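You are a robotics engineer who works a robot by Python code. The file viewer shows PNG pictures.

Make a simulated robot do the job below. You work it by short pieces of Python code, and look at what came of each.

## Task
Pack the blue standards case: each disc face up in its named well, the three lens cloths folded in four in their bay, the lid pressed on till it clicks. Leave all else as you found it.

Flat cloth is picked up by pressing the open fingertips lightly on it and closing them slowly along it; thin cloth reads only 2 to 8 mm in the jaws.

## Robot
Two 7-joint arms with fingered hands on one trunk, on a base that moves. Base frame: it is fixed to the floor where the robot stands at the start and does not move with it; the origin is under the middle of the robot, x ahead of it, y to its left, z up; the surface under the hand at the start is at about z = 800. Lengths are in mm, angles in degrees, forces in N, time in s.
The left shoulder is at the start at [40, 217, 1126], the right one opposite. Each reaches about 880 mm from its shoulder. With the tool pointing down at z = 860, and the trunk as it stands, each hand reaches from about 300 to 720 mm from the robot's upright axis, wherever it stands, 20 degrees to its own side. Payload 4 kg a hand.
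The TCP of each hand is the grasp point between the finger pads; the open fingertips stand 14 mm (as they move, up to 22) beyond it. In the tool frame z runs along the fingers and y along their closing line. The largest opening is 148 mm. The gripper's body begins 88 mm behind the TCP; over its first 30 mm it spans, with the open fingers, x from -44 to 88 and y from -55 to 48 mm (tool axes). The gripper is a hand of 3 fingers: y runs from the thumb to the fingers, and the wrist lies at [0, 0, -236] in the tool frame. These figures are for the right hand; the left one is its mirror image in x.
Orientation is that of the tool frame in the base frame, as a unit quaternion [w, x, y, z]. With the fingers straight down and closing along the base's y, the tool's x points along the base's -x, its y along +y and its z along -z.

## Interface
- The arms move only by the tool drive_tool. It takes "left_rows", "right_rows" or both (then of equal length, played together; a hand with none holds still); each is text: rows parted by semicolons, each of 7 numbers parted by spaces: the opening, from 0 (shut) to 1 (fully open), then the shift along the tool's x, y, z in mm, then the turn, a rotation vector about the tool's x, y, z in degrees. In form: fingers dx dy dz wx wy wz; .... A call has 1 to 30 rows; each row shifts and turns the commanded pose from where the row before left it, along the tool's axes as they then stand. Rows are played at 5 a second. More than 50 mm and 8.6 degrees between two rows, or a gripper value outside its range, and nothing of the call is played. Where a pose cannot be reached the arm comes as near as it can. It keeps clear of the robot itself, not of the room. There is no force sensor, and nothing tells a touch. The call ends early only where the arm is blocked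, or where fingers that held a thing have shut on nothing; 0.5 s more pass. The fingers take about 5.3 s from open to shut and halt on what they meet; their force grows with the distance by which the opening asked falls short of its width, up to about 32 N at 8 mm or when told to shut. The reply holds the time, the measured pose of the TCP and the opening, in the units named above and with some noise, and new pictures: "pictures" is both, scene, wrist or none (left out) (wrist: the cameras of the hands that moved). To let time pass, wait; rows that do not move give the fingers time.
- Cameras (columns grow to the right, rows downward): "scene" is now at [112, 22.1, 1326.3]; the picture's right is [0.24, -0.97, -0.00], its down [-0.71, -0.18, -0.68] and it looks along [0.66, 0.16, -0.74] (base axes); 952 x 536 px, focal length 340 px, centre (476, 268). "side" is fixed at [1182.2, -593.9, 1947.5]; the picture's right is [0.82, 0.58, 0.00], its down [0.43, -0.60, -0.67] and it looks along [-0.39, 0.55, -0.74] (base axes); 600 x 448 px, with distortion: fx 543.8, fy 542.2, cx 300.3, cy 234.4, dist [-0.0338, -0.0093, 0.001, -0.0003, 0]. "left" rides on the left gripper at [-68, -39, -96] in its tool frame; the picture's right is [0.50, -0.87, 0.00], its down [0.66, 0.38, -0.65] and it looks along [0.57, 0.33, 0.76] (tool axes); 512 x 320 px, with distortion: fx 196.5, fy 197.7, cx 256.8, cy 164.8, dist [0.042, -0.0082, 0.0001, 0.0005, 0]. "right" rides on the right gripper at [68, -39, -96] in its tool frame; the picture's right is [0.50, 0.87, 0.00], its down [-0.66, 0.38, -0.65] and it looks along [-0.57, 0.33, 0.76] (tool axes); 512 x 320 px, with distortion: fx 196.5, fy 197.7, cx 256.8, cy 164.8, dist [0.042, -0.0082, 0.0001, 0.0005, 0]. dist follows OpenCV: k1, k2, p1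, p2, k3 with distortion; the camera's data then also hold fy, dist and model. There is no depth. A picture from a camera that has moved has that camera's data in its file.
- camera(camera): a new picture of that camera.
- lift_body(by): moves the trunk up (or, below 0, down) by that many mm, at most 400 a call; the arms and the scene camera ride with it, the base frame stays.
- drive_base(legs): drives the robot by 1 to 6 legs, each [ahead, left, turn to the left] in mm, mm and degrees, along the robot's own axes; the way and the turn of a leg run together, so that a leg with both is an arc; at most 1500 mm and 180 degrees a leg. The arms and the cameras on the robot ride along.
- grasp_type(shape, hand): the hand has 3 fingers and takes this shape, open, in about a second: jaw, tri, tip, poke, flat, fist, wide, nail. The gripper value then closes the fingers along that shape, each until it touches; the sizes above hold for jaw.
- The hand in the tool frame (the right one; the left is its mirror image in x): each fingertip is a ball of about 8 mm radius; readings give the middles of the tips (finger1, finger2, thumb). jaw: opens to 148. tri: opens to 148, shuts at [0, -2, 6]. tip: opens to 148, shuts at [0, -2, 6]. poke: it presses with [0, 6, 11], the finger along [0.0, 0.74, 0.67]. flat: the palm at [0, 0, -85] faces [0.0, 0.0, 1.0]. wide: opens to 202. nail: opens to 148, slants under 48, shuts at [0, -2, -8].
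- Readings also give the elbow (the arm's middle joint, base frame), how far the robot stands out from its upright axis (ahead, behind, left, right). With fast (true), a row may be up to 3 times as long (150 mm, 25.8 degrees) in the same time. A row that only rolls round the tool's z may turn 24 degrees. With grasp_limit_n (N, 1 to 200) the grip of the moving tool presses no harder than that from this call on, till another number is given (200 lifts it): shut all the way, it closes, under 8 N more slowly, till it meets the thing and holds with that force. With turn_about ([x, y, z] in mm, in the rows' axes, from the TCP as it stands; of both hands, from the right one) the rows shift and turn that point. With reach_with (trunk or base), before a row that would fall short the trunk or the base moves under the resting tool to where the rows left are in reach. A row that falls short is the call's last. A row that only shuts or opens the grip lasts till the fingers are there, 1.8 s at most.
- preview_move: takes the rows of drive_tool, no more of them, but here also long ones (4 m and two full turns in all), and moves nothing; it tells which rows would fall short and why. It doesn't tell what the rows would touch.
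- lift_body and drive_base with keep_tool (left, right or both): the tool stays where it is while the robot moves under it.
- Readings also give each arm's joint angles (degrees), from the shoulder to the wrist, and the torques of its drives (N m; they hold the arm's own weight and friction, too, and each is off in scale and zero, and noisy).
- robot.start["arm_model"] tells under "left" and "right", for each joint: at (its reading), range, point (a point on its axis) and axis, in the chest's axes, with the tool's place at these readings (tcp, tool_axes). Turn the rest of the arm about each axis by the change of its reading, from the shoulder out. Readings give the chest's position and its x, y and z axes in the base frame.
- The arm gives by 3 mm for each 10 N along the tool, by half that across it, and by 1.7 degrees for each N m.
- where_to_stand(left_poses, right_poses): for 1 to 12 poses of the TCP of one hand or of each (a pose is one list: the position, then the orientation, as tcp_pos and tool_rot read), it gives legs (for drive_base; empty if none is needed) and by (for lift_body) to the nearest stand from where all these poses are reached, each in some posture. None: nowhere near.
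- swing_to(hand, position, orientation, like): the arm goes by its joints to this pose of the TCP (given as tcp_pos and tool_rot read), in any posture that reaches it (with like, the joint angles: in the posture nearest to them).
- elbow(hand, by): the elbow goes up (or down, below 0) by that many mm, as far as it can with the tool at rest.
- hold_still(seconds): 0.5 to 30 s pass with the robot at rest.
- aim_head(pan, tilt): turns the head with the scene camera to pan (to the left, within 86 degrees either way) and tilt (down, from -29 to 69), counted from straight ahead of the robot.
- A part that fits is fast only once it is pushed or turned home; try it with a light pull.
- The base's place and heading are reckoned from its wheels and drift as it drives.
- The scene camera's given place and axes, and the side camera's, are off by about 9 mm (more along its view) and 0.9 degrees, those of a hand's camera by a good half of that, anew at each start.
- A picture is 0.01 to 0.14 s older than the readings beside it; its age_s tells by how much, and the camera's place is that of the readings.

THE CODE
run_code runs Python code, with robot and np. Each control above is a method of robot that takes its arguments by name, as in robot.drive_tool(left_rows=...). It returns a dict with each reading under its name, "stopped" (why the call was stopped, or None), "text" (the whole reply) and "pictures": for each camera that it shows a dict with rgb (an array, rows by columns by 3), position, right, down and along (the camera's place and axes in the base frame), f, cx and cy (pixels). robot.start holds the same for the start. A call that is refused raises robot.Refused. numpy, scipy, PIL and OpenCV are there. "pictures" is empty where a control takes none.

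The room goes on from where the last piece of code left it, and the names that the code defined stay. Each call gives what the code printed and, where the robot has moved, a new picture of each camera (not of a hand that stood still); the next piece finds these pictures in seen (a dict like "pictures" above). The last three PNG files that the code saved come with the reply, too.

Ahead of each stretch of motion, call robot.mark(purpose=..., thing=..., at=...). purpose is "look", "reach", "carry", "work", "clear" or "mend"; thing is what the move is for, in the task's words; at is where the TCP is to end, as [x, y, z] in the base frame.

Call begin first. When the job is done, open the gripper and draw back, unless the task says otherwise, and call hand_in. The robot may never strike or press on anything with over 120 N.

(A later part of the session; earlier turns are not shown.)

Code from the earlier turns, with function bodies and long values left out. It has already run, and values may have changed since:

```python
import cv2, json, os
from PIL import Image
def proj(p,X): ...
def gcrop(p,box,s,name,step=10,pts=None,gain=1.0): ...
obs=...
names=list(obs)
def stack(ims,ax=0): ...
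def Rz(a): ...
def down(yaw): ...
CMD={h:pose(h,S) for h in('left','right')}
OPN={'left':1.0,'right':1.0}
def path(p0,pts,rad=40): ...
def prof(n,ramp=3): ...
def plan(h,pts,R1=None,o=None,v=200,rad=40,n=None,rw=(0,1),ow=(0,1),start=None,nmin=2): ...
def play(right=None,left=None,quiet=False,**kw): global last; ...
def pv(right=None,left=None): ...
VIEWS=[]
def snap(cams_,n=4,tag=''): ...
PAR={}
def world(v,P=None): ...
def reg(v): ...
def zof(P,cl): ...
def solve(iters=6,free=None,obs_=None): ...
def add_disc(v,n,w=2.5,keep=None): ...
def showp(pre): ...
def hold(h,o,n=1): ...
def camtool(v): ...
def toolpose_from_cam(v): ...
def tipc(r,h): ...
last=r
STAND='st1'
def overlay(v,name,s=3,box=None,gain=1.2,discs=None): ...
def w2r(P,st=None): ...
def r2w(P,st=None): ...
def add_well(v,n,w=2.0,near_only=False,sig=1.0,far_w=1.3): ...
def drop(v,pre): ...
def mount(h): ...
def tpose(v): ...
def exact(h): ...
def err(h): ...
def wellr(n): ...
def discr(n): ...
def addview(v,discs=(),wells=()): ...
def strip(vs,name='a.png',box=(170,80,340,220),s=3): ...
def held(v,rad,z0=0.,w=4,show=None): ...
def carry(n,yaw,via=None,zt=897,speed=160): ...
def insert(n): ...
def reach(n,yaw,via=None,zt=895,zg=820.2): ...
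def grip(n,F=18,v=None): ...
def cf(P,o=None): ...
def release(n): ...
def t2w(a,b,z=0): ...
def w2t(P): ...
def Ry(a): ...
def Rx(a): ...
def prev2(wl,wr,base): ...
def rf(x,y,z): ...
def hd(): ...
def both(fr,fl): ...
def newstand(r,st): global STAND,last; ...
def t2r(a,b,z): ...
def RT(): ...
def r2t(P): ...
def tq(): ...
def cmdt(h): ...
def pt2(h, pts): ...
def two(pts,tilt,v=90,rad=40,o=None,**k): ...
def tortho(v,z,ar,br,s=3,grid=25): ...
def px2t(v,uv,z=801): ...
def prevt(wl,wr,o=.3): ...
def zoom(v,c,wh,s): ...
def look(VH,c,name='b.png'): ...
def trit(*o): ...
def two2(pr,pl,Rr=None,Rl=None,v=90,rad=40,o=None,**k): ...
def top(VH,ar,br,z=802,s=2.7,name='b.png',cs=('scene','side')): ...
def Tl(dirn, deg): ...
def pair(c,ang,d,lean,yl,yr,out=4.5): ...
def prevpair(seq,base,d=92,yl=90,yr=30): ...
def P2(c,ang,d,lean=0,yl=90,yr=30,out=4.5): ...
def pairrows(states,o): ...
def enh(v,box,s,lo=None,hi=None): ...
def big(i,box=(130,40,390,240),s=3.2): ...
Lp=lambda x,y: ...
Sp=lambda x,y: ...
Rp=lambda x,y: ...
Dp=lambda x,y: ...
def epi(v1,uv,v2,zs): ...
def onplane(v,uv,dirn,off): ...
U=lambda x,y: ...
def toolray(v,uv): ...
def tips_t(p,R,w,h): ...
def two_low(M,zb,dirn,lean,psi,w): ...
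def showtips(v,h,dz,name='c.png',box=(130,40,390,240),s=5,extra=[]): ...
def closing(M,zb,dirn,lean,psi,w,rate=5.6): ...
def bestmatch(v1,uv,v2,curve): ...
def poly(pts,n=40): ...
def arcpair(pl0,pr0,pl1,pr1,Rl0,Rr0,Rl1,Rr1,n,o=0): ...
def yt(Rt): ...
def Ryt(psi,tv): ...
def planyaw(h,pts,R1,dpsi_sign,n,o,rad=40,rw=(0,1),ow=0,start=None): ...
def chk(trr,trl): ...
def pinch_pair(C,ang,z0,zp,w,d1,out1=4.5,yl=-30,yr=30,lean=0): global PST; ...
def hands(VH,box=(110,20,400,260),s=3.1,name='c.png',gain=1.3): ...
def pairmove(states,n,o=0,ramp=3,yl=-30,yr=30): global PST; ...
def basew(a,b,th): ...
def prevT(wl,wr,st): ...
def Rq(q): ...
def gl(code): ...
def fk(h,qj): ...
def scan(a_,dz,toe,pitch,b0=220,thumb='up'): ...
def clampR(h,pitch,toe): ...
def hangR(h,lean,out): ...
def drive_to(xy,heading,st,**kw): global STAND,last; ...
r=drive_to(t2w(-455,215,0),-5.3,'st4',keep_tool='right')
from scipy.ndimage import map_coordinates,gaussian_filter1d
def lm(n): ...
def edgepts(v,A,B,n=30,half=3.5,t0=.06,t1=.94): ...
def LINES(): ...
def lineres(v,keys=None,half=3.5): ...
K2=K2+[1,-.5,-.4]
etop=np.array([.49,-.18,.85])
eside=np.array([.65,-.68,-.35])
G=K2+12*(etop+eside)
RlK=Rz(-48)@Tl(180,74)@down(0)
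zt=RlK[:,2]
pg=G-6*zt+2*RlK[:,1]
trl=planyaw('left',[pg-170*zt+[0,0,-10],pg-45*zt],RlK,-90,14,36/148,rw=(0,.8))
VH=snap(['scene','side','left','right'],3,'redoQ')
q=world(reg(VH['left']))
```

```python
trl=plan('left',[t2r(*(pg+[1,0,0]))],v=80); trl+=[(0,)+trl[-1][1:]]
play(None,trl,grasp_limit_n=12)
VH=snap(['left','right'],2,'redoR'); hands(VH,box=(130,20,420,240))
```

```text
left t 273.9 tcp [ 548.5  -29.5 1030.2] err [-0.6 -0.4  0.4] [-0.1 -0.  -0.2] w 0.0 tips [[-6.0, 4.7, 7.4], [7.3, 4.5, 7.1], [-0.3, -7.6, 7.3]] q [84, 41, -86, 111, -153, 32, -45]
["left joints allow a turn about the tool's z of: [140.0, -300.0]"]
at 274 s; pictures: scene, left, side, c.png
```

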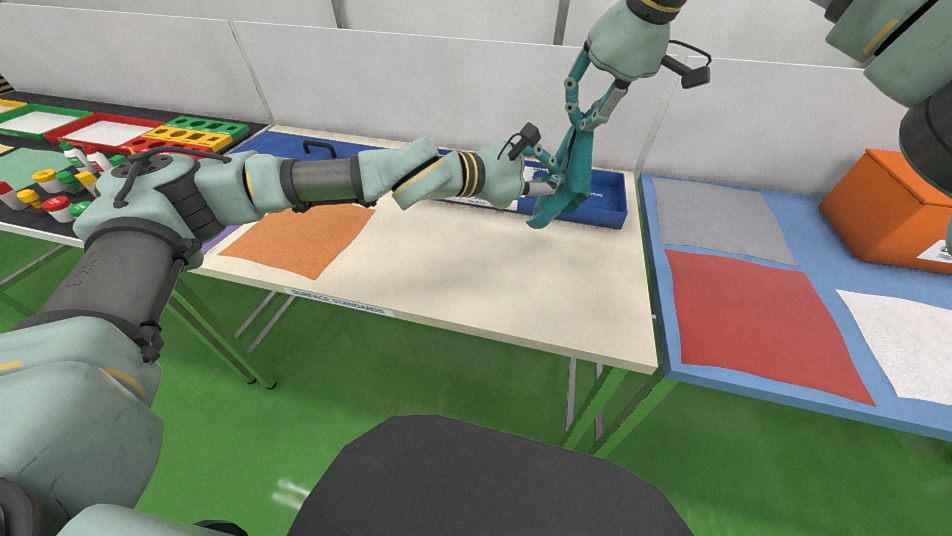

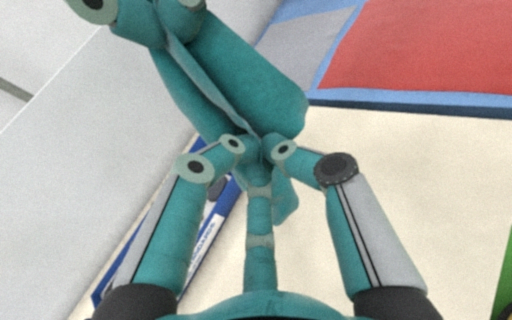

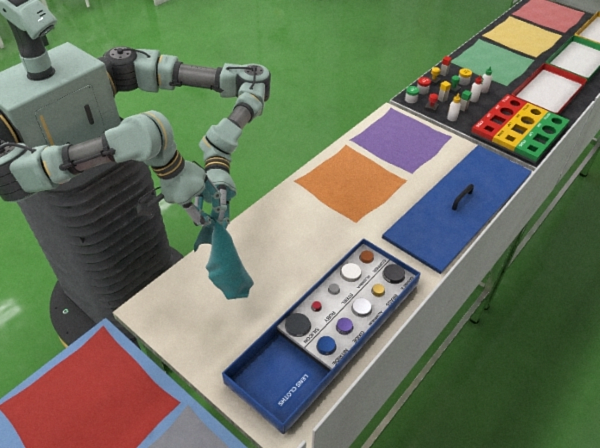

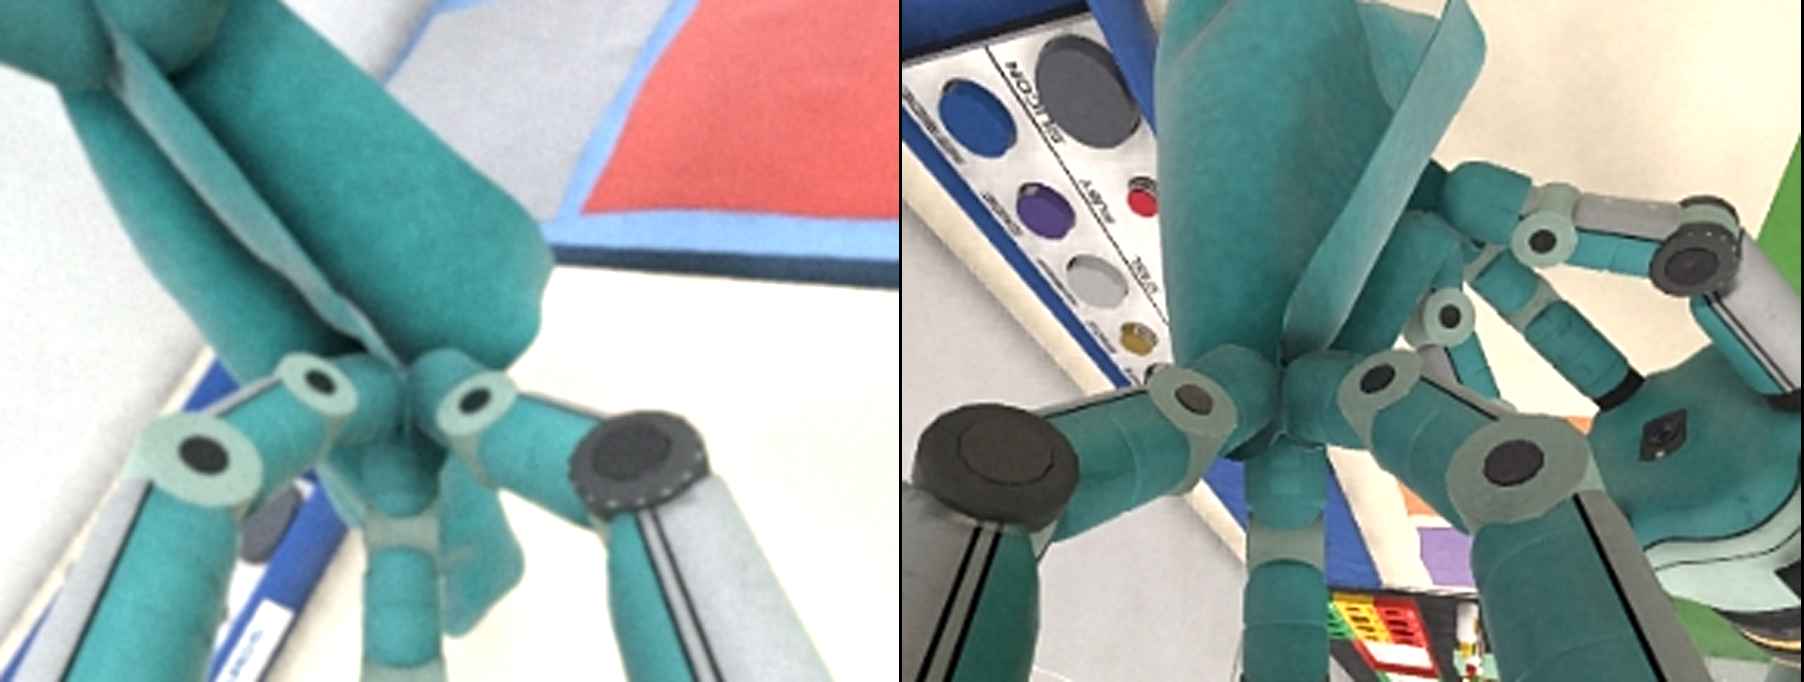

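```python
robot.mark(purpose='mend',thing='teal lens cloth',at=[float(x) for x in t2r(90,270,1170)])
l0,r0=cmdt('left'),cmdt('right')
tr0=hold('right',36/148,2); tl0=hold('left',0,2); OPN['right']=36/148
trr=planyaw('right',[r0+[-5,-35,25],(150,60,1100),(110,20,1020)],Tl(260,40)@down(100),55,12,36/148,rw=(.15,1))
trl=planyaw('left',[l0+[-30,30,25],(90,270,1170)],Rz(-30)@Tl(180,35)@down(0),15,12,0)
chk(tr0+trr,tl0+trl); print(pv(tr0+trr,tl0+trl))
play(tr0+trr,tl0+trl,fast=True)
```

```text
right max step 26.5 max turn 7.1 14
left max step 17.9 max turn 4.6 14
dist [ 94.  94. 100. 111. 128. 144. 161. 181. 201. 223. 245. 267. 284. 292.]
every row is in reach
right t 278.9 tcp [ 477.3 -233.3 1019.1] err [-1.3 -1.3 -0.9] [ 0.2 -0.2 -0. ] w 37.2 tips [[23.2, 13.5, 6.5], [-22.9, 12.7, 6.7], [-0.6, -26.7, 5.7]] q [91, 50, -76, 86, -89, 89, -1]
left t 278.9 tcp [ 480.7   18.9 1169.7] err [-0.7  0.2 -0.3] [ 0.2 -0.1 -0.3] w 0.0 tips [[-6.0, 4.7, 7.4], [6.5, 4.0, 7.0], [-0.3, -7.6, 7.3]] q [129, 30, -99, 100, -102, 80, -70]
["left joints allow a turn about the tool's z of: [100.0, -270.0]", "right joints allow a turn about the tool's z of: [170.0, -170.0]"]
at 279 s; pictures: scene, right, left, side
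```

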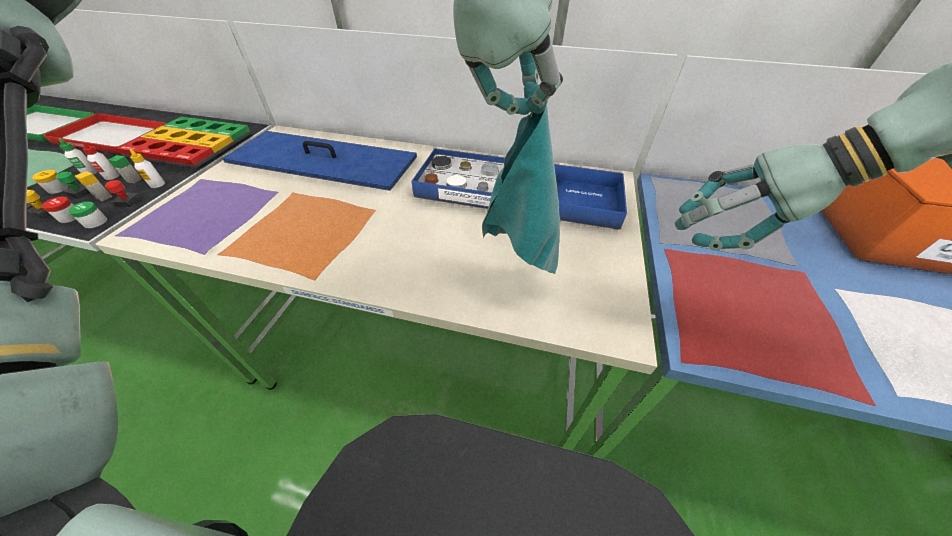

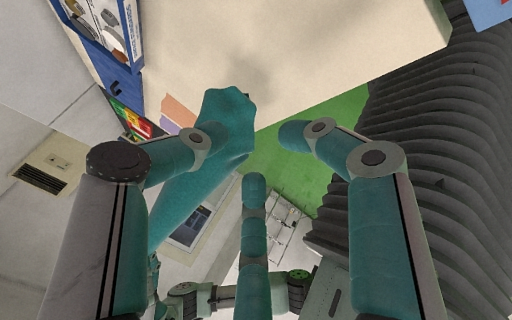

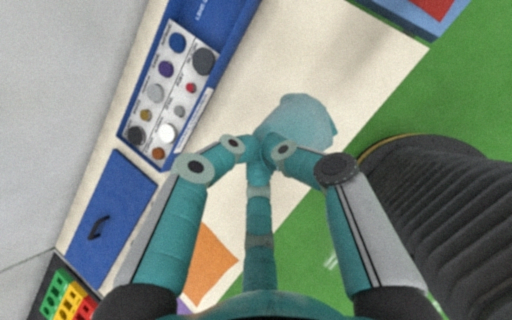

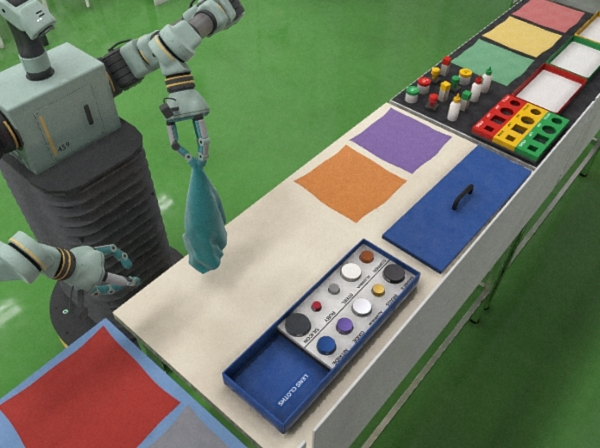

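```python
VH=snap(['scene','side','left','right'],2,'redoS0')
VH=snap(['scene','side','left','right'],5,'redoS')
gcrop(VH['scene'],(465,95,585,285),5,'a.png',gain=1.6)
gcrop(VH['side'],(165,150,245,285),8,'b.png',gain=1.6)
gcrop(VH['right'],(130,70,290,280),5,'c.png',gain=1.6)
```

```text
at 283 s; pictures: a.png, b.png, c.png
```

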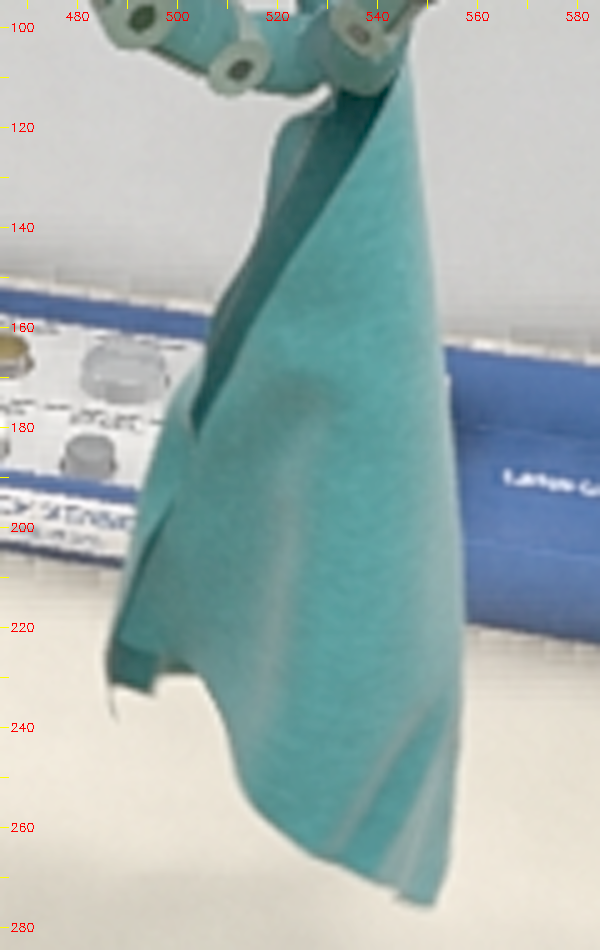

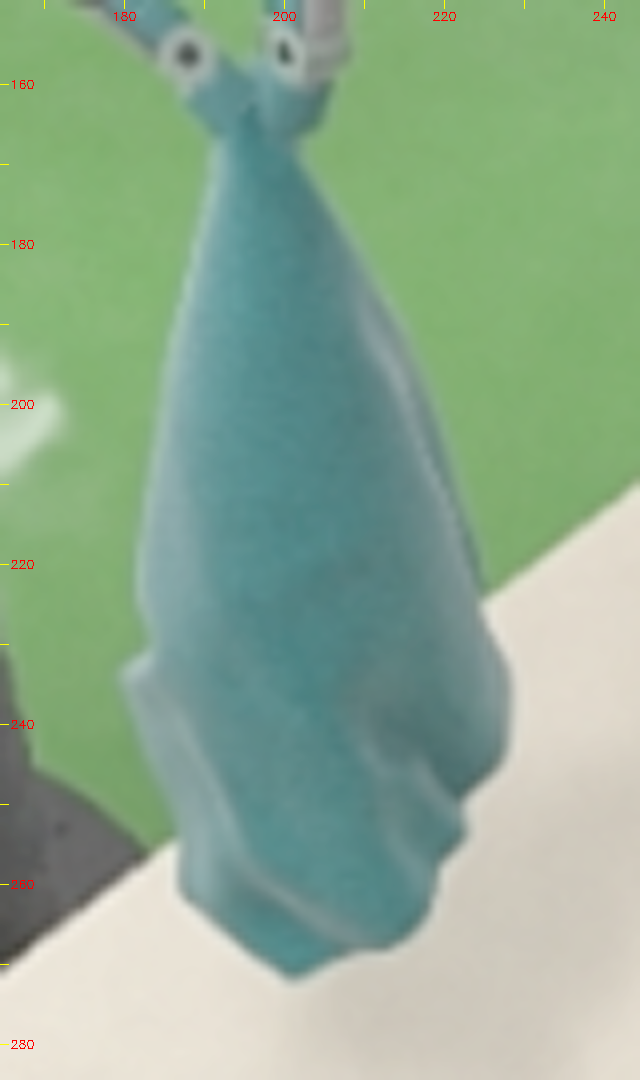

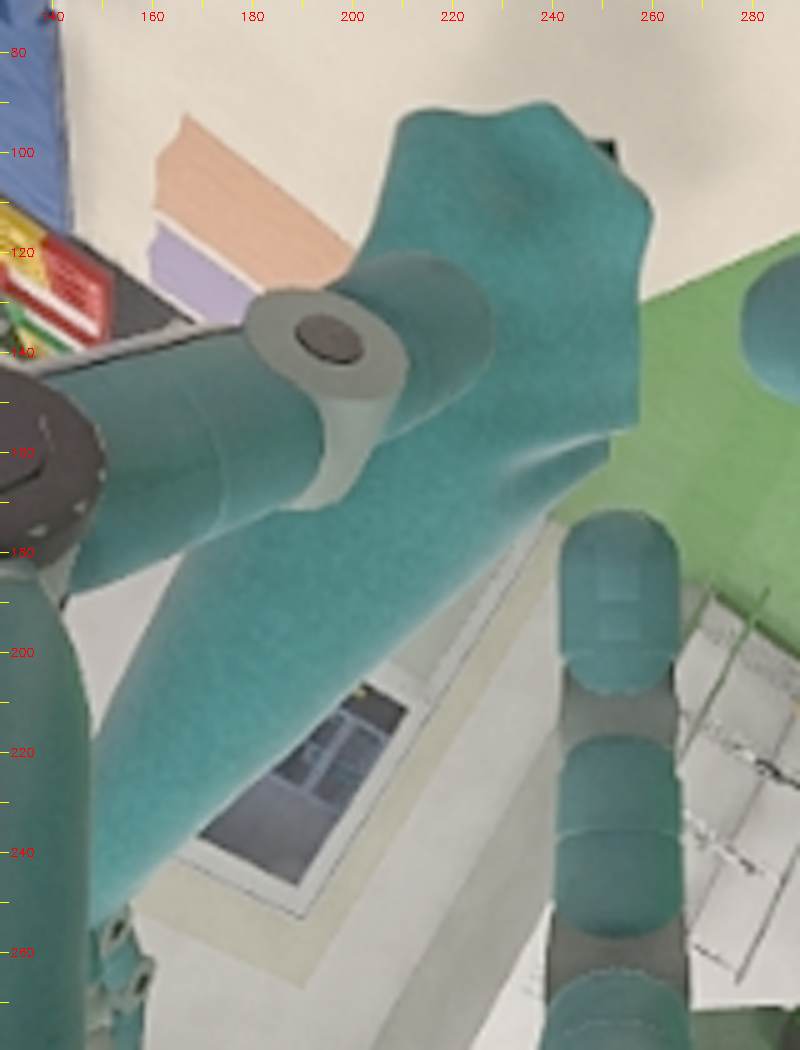

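```python
trl=planyaw('left',[(65,275,1168)],Tl(150,16)@down(115),145,16,0)
chk(None,trl); print(pv(None,trl))
play(None,trl,fast=True)
VH=snap(['scene'],2,'redoT0')
```

```text
left max step 1.9 max turn 10.9 16
every row is in reach
left t 289.0 tcp [ 455.8   26.3 1167.7] err [-1.1  0.3 -0.3] [ 0.3 -0.2 -0.2] w 0.0 tips [[-6.0, 4.7, 7.4], [5.2, 5.9, 6.8], [-0.3, -7.6, 7.3]] q [129, 22, -99, 86, -96, 103, 56]
["left joints allow a turn about the tool's z of: [220.0, -120.0]"]
at 289 s; pictures: scene, left, side
```

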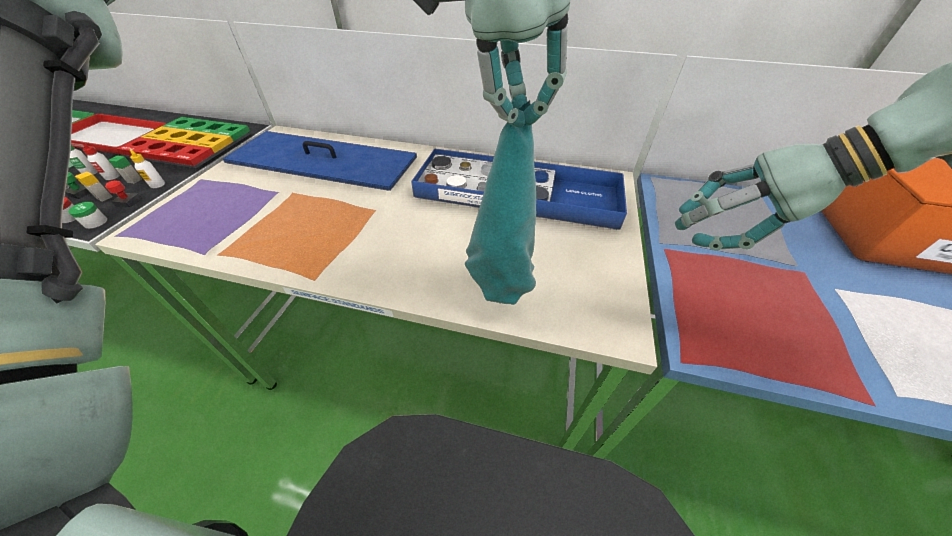

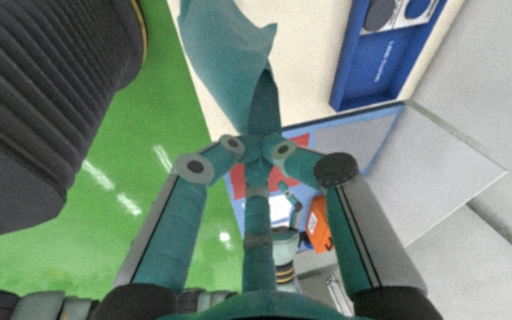

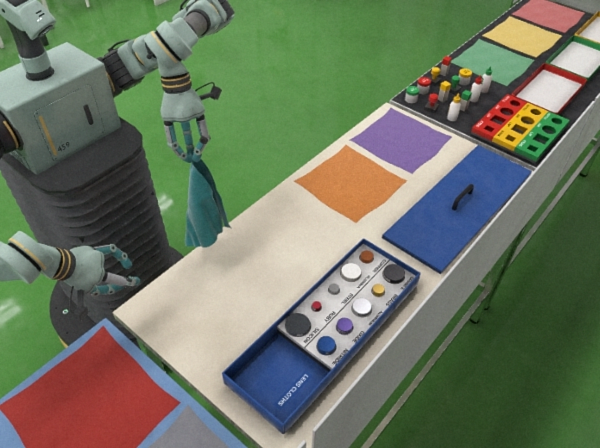

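```python
VH=snap(['scene','side','left','right'],5,'redoT')
gcrop(VH['scene'],(465,95,595,295),5,'a.png',gain=1.6)
gcrop(VH['side'],(155,145,235,280),8,'b.png',gain=1.6)
gcrop(VH['right'],(130,70,310,280),5,'c.png',gain=1.6)
```

```text
at 291 s; pictures: a.png, b.png, c.png
```

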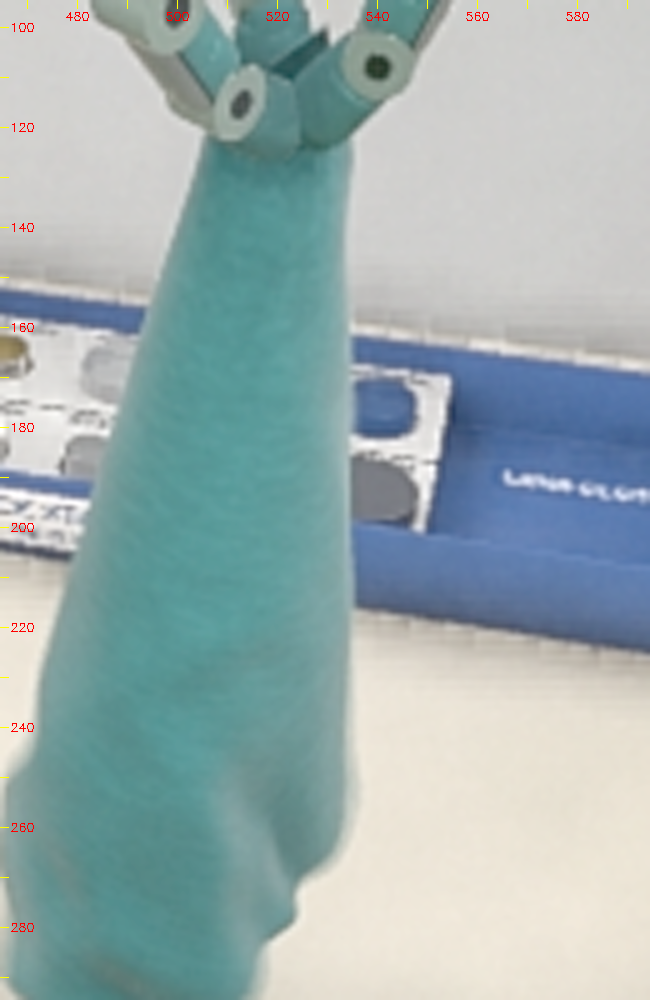

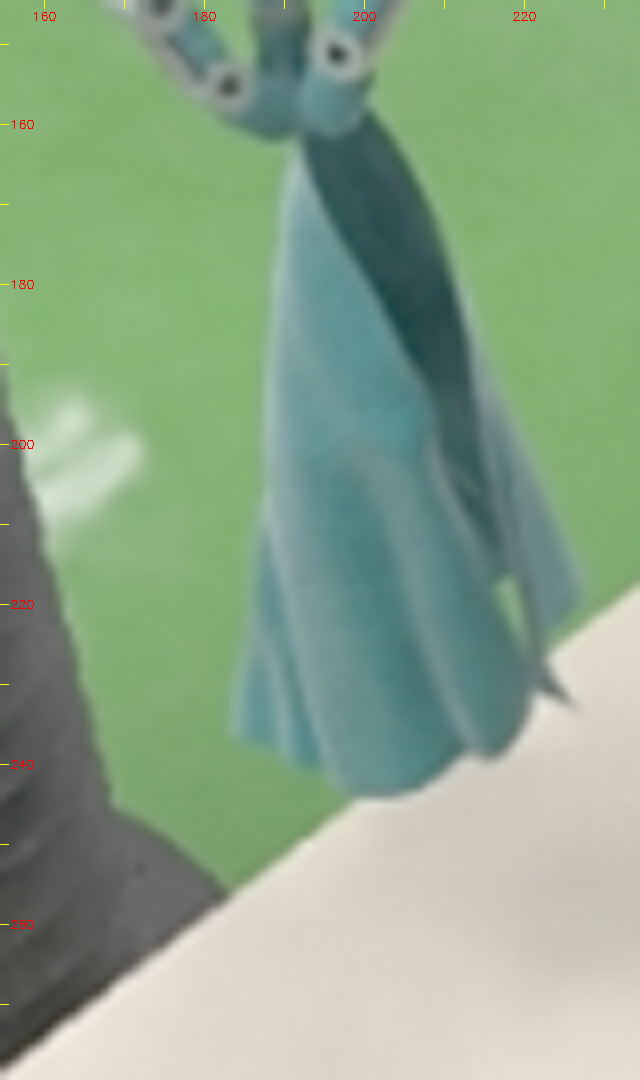

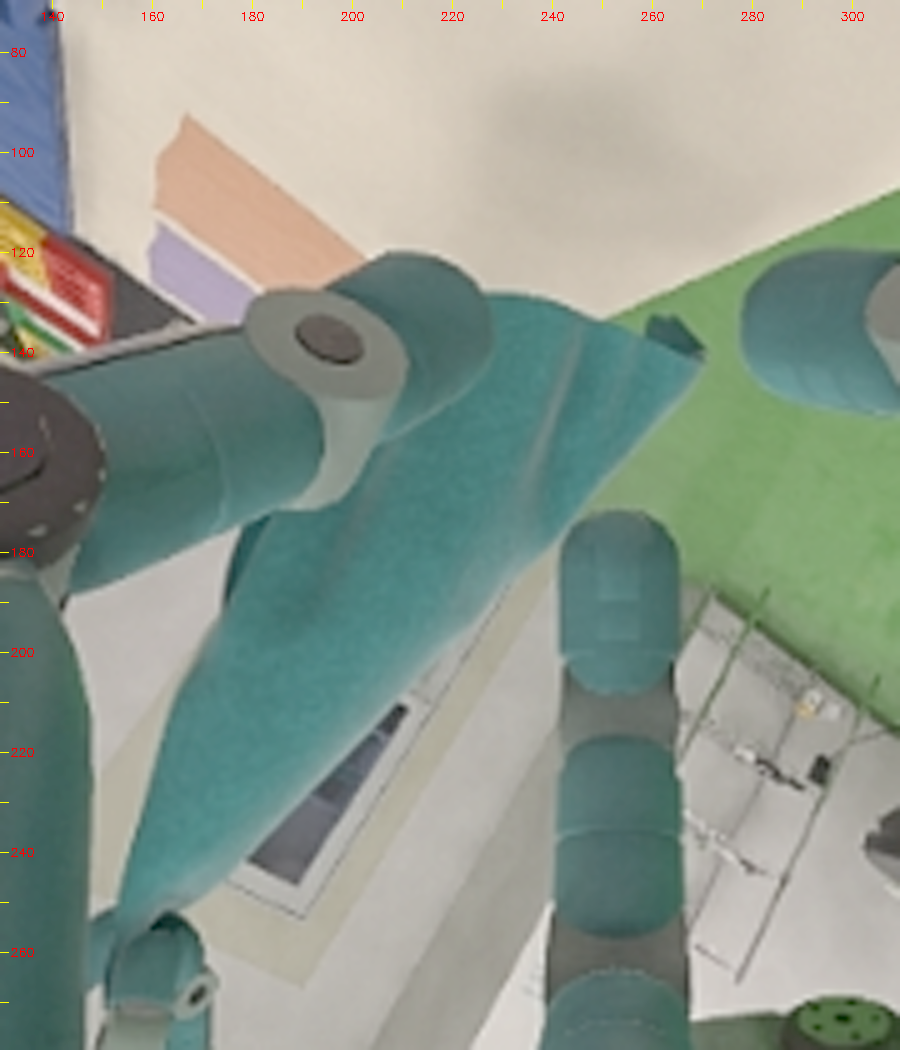

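```python
gcrop(VH['left'],(160,0,320,170),7,'a.png',gain=1.6)
S,Sd,L_,R_=[VH[c] for c in('scene','side','left','right')]
print(trit((L_,(276,23.5)),(Sd,(226.5,233))))
for a_,z_ in((65,1168),(40,1160),(20,1150)): print(a_,z_,prevt([((a_,275,z_),down(60)),((a_,275,z_),down(5))],None,o=0))
```

```text
(array([138.5, 290.7, 953.6]), np.float64(4.3))
65 1168 ['every row is in reach']
40 1160 ['every row is in reach']
20 1150 ['every row is in reach']
at 294 s; pictures: scene, side, a.png
```

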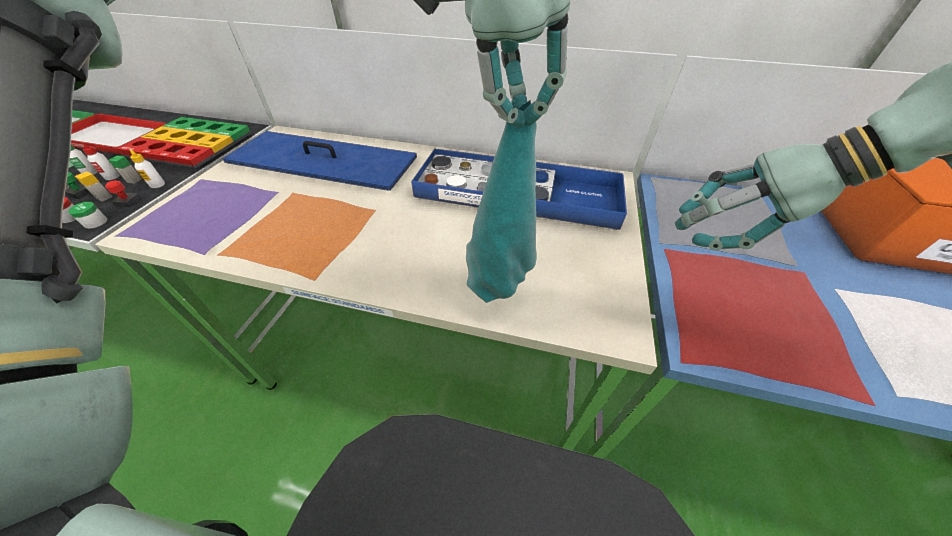

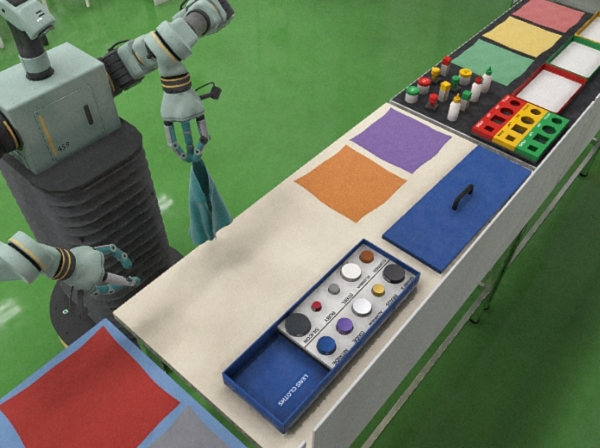

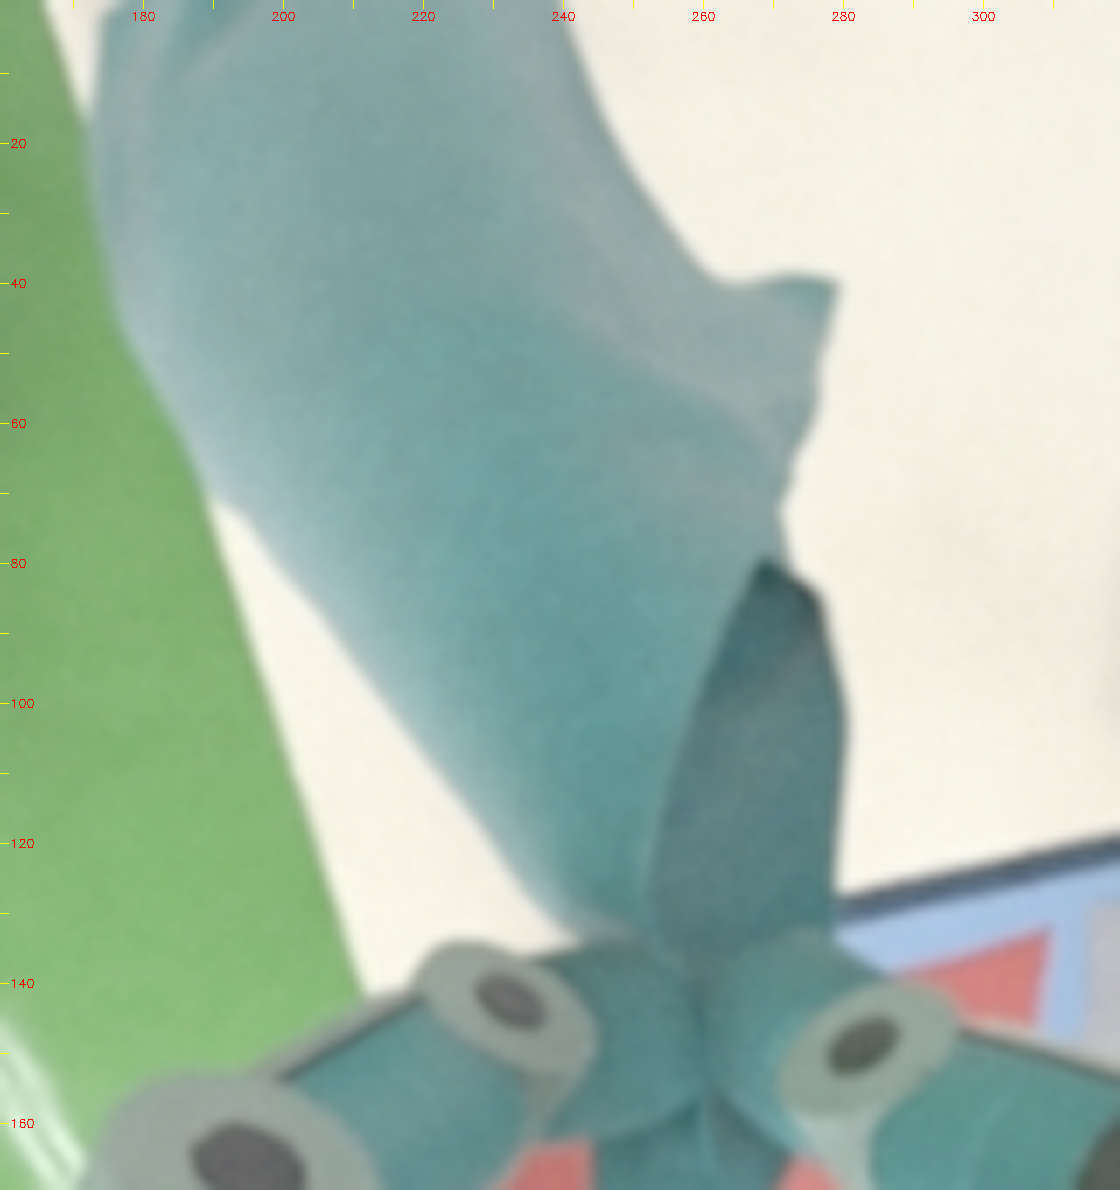

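```python
def planyaw(h,pts,R1,dpsi_sign,n,o,rad=40,rw=(0,1),ow=0,start=None,ramp=3):
    p0,R0=start or CMD[h]; ps0,t0=yt(RT().T@R0); ps1,t1=yt(R1); dp=ps1-ps0; dp+=360*np.round((dpsi_sign-dp)/360)
    Pth,L=path(p0,[t2r(*p) for p in pts],rad); out=[]
    for i,t in enumerate(prof(n,ramp)):
        p=np.array([np.interp(t*L[-1],L,Pth[:,k]) for k in range(3)]); u=np.clip((t-rw[0])/(rw[1]-rw[0]),0,1)
        out.append((o if (i+1)/n>=ow else OPN[h],p,RT()@Ryt(ps0+dp*u,t0+(t1-t0)*u)))
    return out
trl=planyaw('left',[(70,280,1168)],Tl(110,14)@down(-10),-125,20,0,ramp=8)
chk(None,trl); print(pv(None,trl))
play(None,trl,fast=True)
import time
for i in range(2): time.sleep(1.2); robot.camera(camera='side')
```

```text
left max step 0.6 max turn 10.0 20
every row is in reach
left t 301.4 tcp [ 461.6   30.1 1167.4] err [-0.8 -0.4 -0.6] [ 0.3 -0.2  0.2] w 0.0 tips [[-6.1, 4.3, 6.3], [5.2, 5.9, 6.8], [-0.3, -7.6, 7.3]] q [127, 22, -100, 77, -89, 107, -78]
["left joints allow a turn about the tool's z of: [90.0, -250.0]"]
at 304 s; pictures: scene, left, side
```

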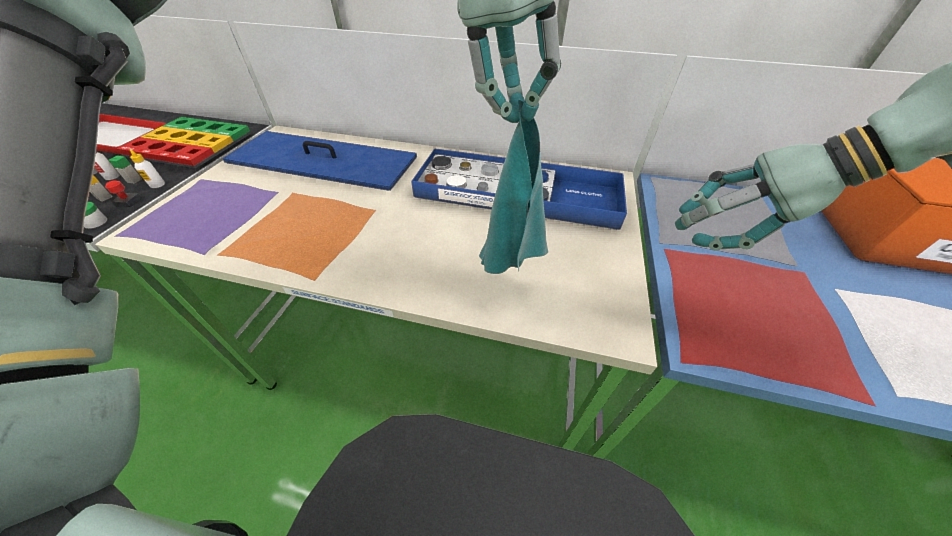

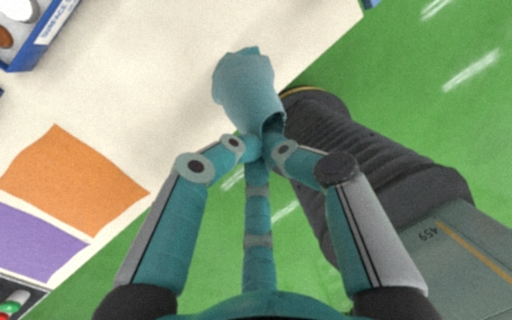

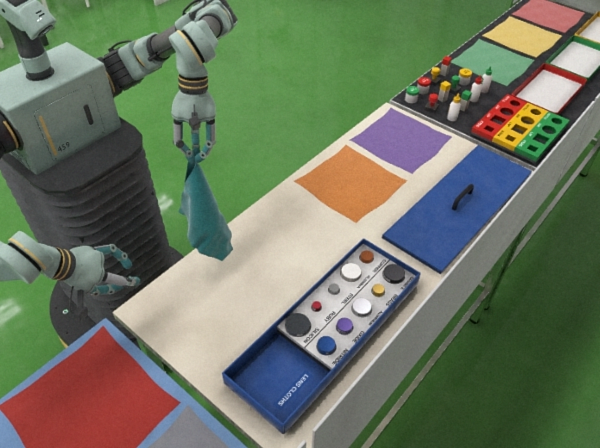

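```python
VH=snap(['scene','side','left','right'],2,'redoU')
gcrop(VH['scene'],(465,95,595,315),4.5,'a.png',gain=1.6)
gcrop(VH['side'],(155,145,235,280),8,'b.png',gain=1.6)
gcrop(VH['right'],(130,60,310,280),5,'c.png',gain=1.6)
```

```text
at 305 s; pictures: a.png, b.png, c.png
```

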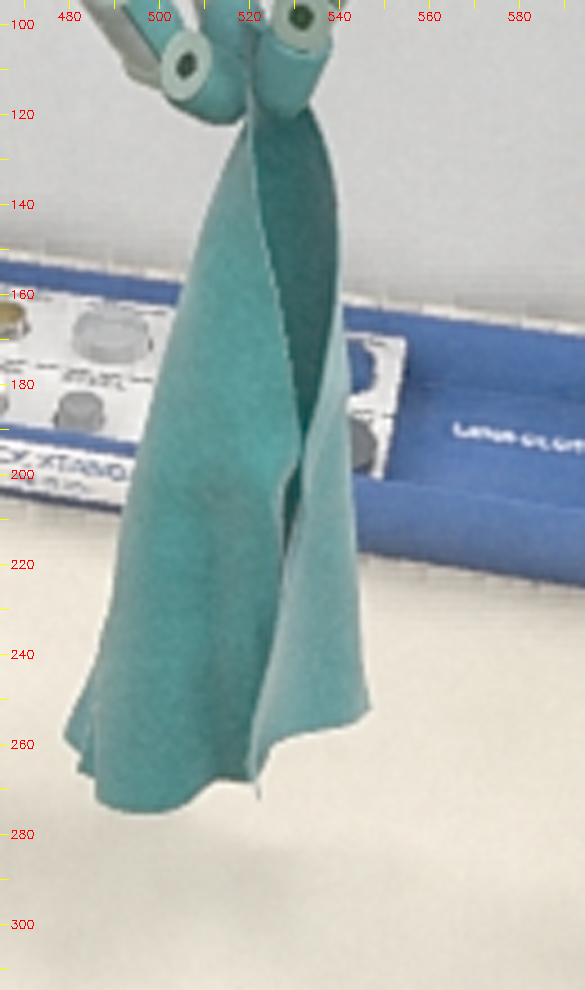

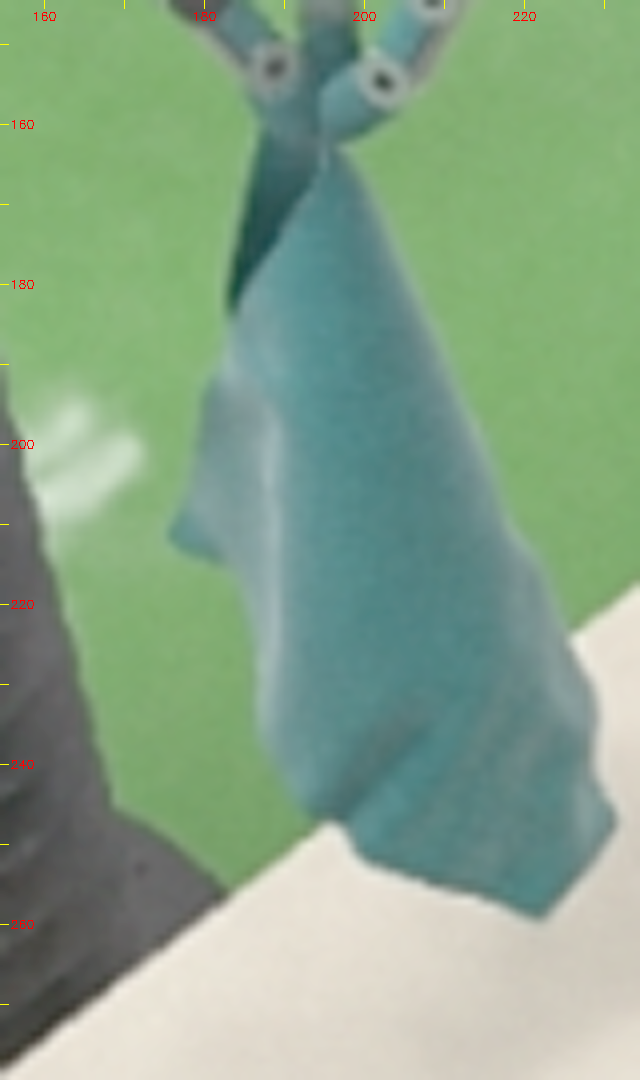

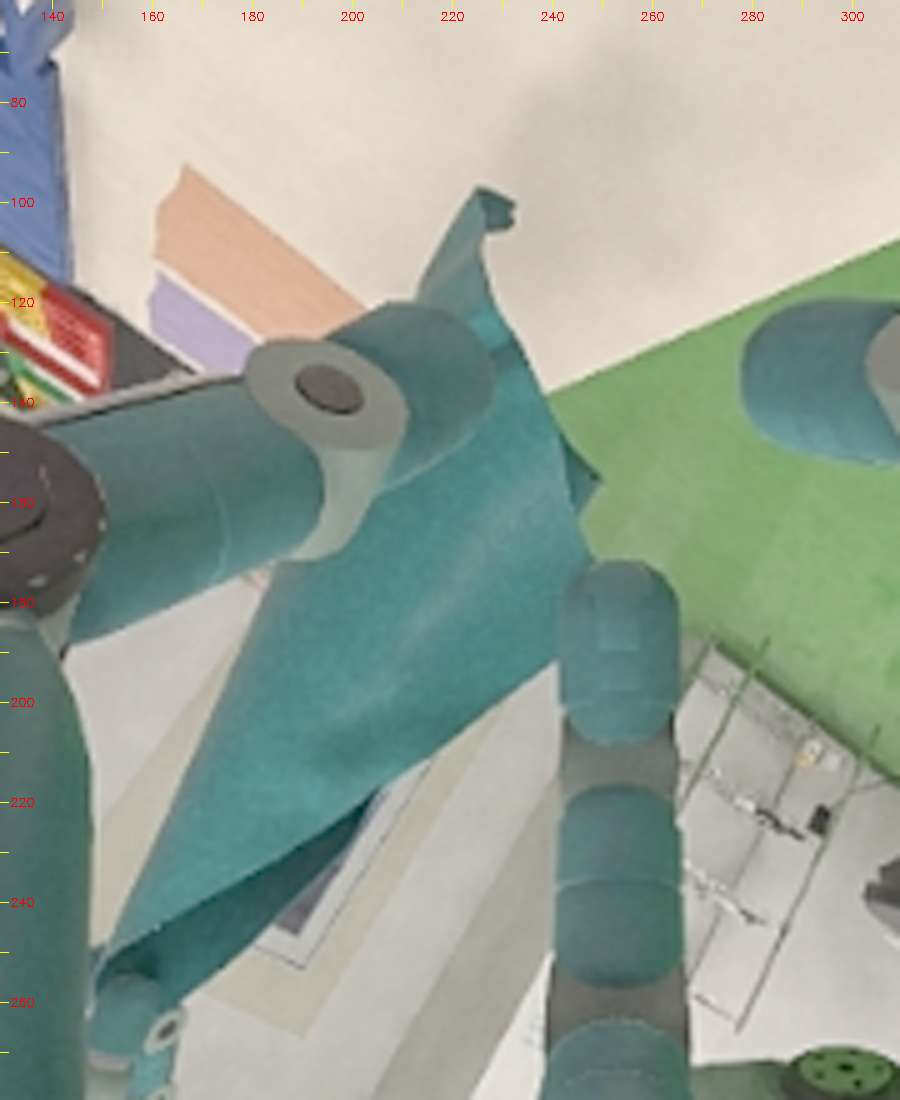

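```python
VH=snap(['scene','side','right'],3,'redoV')
S,Sd,R_=[VH[c] for c in('scene','side','right')]
Image.fromarray(stack([enh(S,(500,225,560,285),13),enh(Sd,(165,180,205,230),16)],1)).save('a.png')
K1,e=trit((S,(521.8,272)),(Sd,(175.3,211.5))); print(K1.round(1),e)
topS=poly([(521.8,272),(519.6,264),(521,252),(526,234),(528,220),(531.5,205),(533,190)])
for uv in((177.3,205),(179,198),(181,191),(183,184)): print('top',bestmatch(Sd,uv,S,topS))
botS=poly([(521.8,272),(522,266),(524,261),(530,258),(543,255),(546.5,252)])
for uv in((178,213.5),(182,215),(185,221),(186.5,232)): print('bot',bestmatch(Sd,uv,S,botS))
print(world(reg(R_))['position'],proj(world(reg(R_)),t2w(*K1)[None]))
```

```text
[ -2.5 244.6 968. ] 0.3
top (array([  6. , 249.7, 993.3]), np.float64(0.0))
top (array([  23.5,  247.6, 1030. ]), np.float64(0.0))
top (array([  39.2,  247.1, 1063.4]), np.float64(0.0))
top (array([  39.6,  251.6, 1078.8]), np.float64(2.8))
bot (array([  7.2, 245.4, 967.2]), np.float64(0.0))
bot (array([ 19. , 246.4, 967.7]), np.float64(1.0))
bot (array([ 30.7, 245.3, 956.3]), np.float64(0.1))
bot (array([ 55. , 227.5, 948.2]), np.float64(0.0))
[ 509.4 -347.1 1057.2] [[257.1 181.6]]
at 308 s; pictures: a.png
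```

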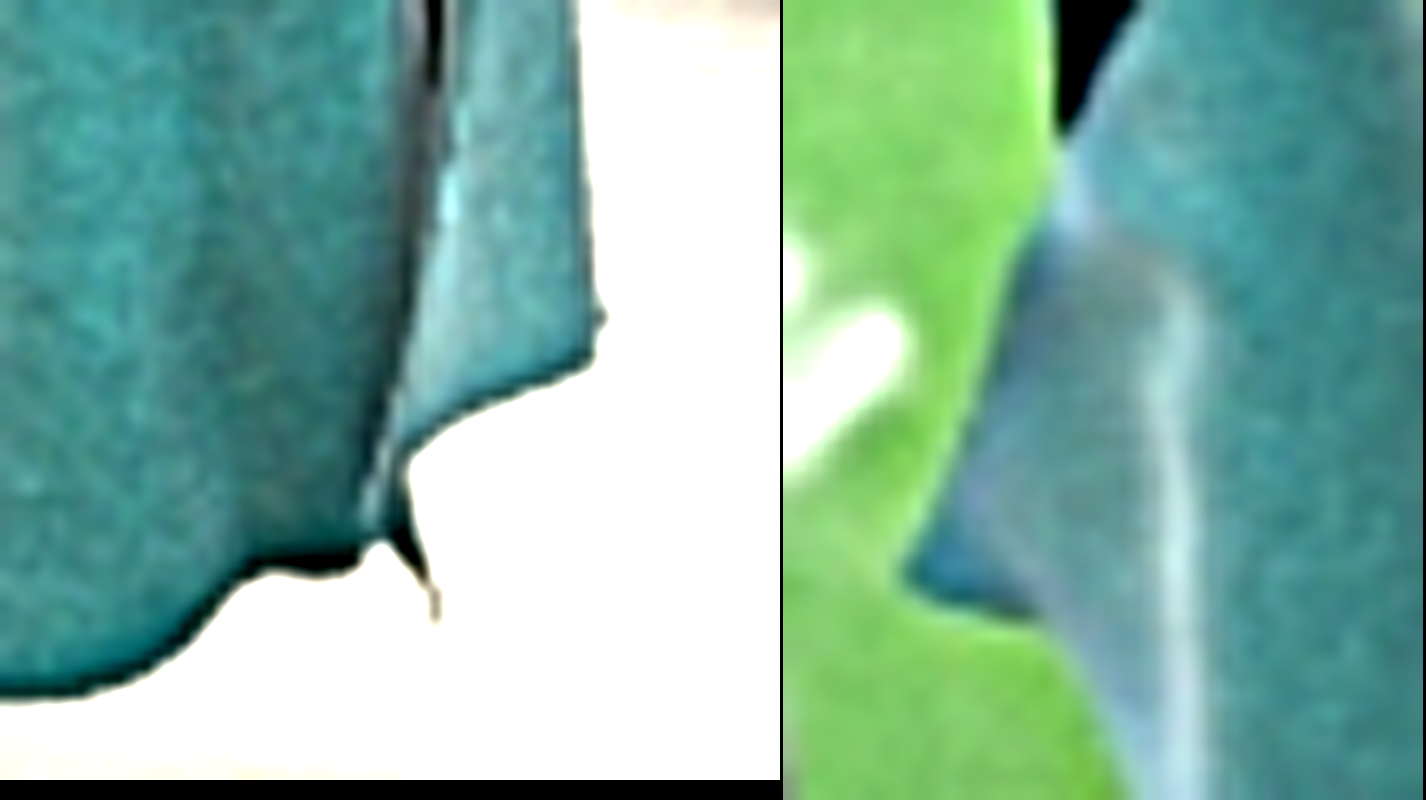

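```python
G=K1+[10.5,2.5,10]
for az in(15,30,40):
    res=[]
    for pitch in(25,40,50):
        Rg=Rz(az)@Tl(180,90-pitch)@down(0); zt=Rg[:,2]; pg=G-6*zt+2*Rg[:,1]
        o=prevt(None,[((0,110,1020),Tl(240,45)@down(60)),(pg-45*zt,Rg),(pg,Rg)])
        res.append('ok' if 'every row' in o[0] else o[0].split('(row')[1][:40])
    print(az,res)
```

```text
15 [' 2: joint 4 at its end (1 is at the shou', 'ok', 'ok']
30 [' 2: joint 4 at its end (1 is at the shou', 'ok', 'ok']
40 [' 2: joint 4 at its end (1 is at the shou', 'ok', 'ok']
at 311 s; pictures: scene, side
```

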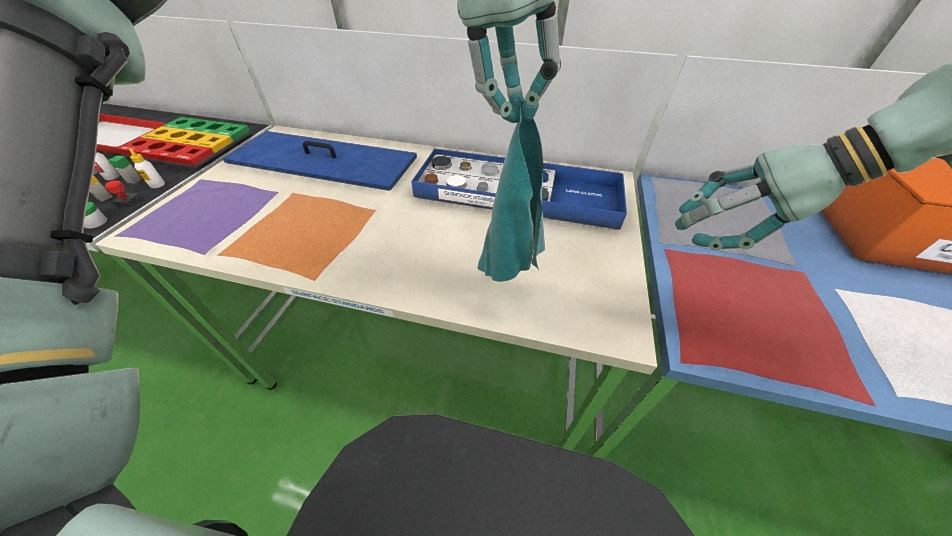

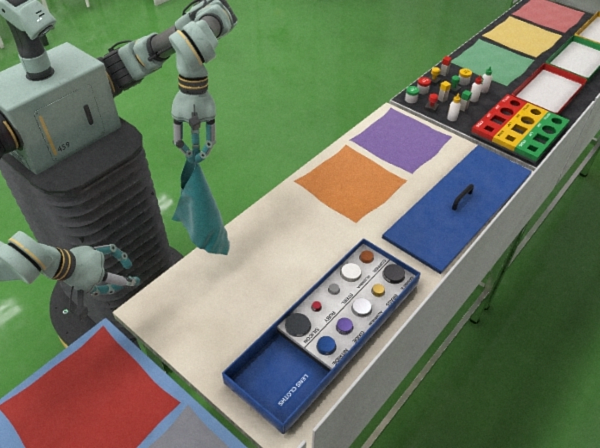

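```python
robot.mark(purpose='mend',thing='teal lens cloth',at=[float(x) for x in t2r(*G)])
Rg=Rz(25)@Tl(180,50)@down(0); zt=Rg[:,2]; pg=G+[0,-10,0]-6*zt+2*Rg[:,1]
trr=planyaw('right',[(20,60,1030),(-60,170,1030),pg-60*zt],Rg,-75,15,36/148,rw=(0,.85),rad=70)
chk(trr,None); print(pv(trr,None))
play(trr,None,fast=True)
fr=[]
for i in range(8):
    r=robot.camera(camera='right'); fr.append((r['time'] if 'time' in r else i,r['pictures']['right']['rgb'])); time.sleep(.35)
print([f[0] for f in fr])
Image.fromarray(np.clip(stack([stack([cv2.resize(f[1][30:210,160:340],None,fx=2.4,fy=2.4,interpolation=cv2.INTER_CUBIC) for f in fr[k:k+4]],1) for k in(0,4)],0)*1.4,0,255).astype(np.uint8)).save('c.png')
```

```text
right max step 22.1 max turn 6.9 15
right hand would fall short: row 10, 11, 12 (row 10: joint 4 at its end (1 is at the shoulder); short by 19.0 mm and 6.0 degrees; the last pose is in reach with the trunk moved by -50.0 mm; with reach_with the robot looks for a place from which the rows are in reach)
right t 314.5 tcp [ 352.9 -115.7 1030. ] err [  4.5 -93.9   9.6] [-7.9  3.  16.2] w 37.2 tips [[23.2, 13.5, 6.5], [-22.9, 12.7, 6.7], [-0.6, -26.7, 5.7]] q [95, 46, -74, 145, -140, 94, 119]
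['right hand out of reach, approached as far as the arm can: row 10 (row 10: joint 4 at its end (1 is at the shoulder); short by 19.0 mm and 6.0 degrees)', "right joints allow a turn about the tool's z of: [80.0, -350.0]"]
Traceback (most recent call last):
  File "code123", line 5, in <module>
    play(trr,None,fast=True)
    ~~~~^^^^^^^^^^^^^^^^^^^^
  File "code12", line 61, in play
    report(r,trs); raise RuntimeError('stopped: '+str(r['stopped']))
                   ^^^^^^^^^^^^^^^^^^^^^^^^^^^^^^^^^^^^^^^^^^^^^^^^^
RuntimeError: stopped: None
at 314 s; pictures: scene, right, side
```

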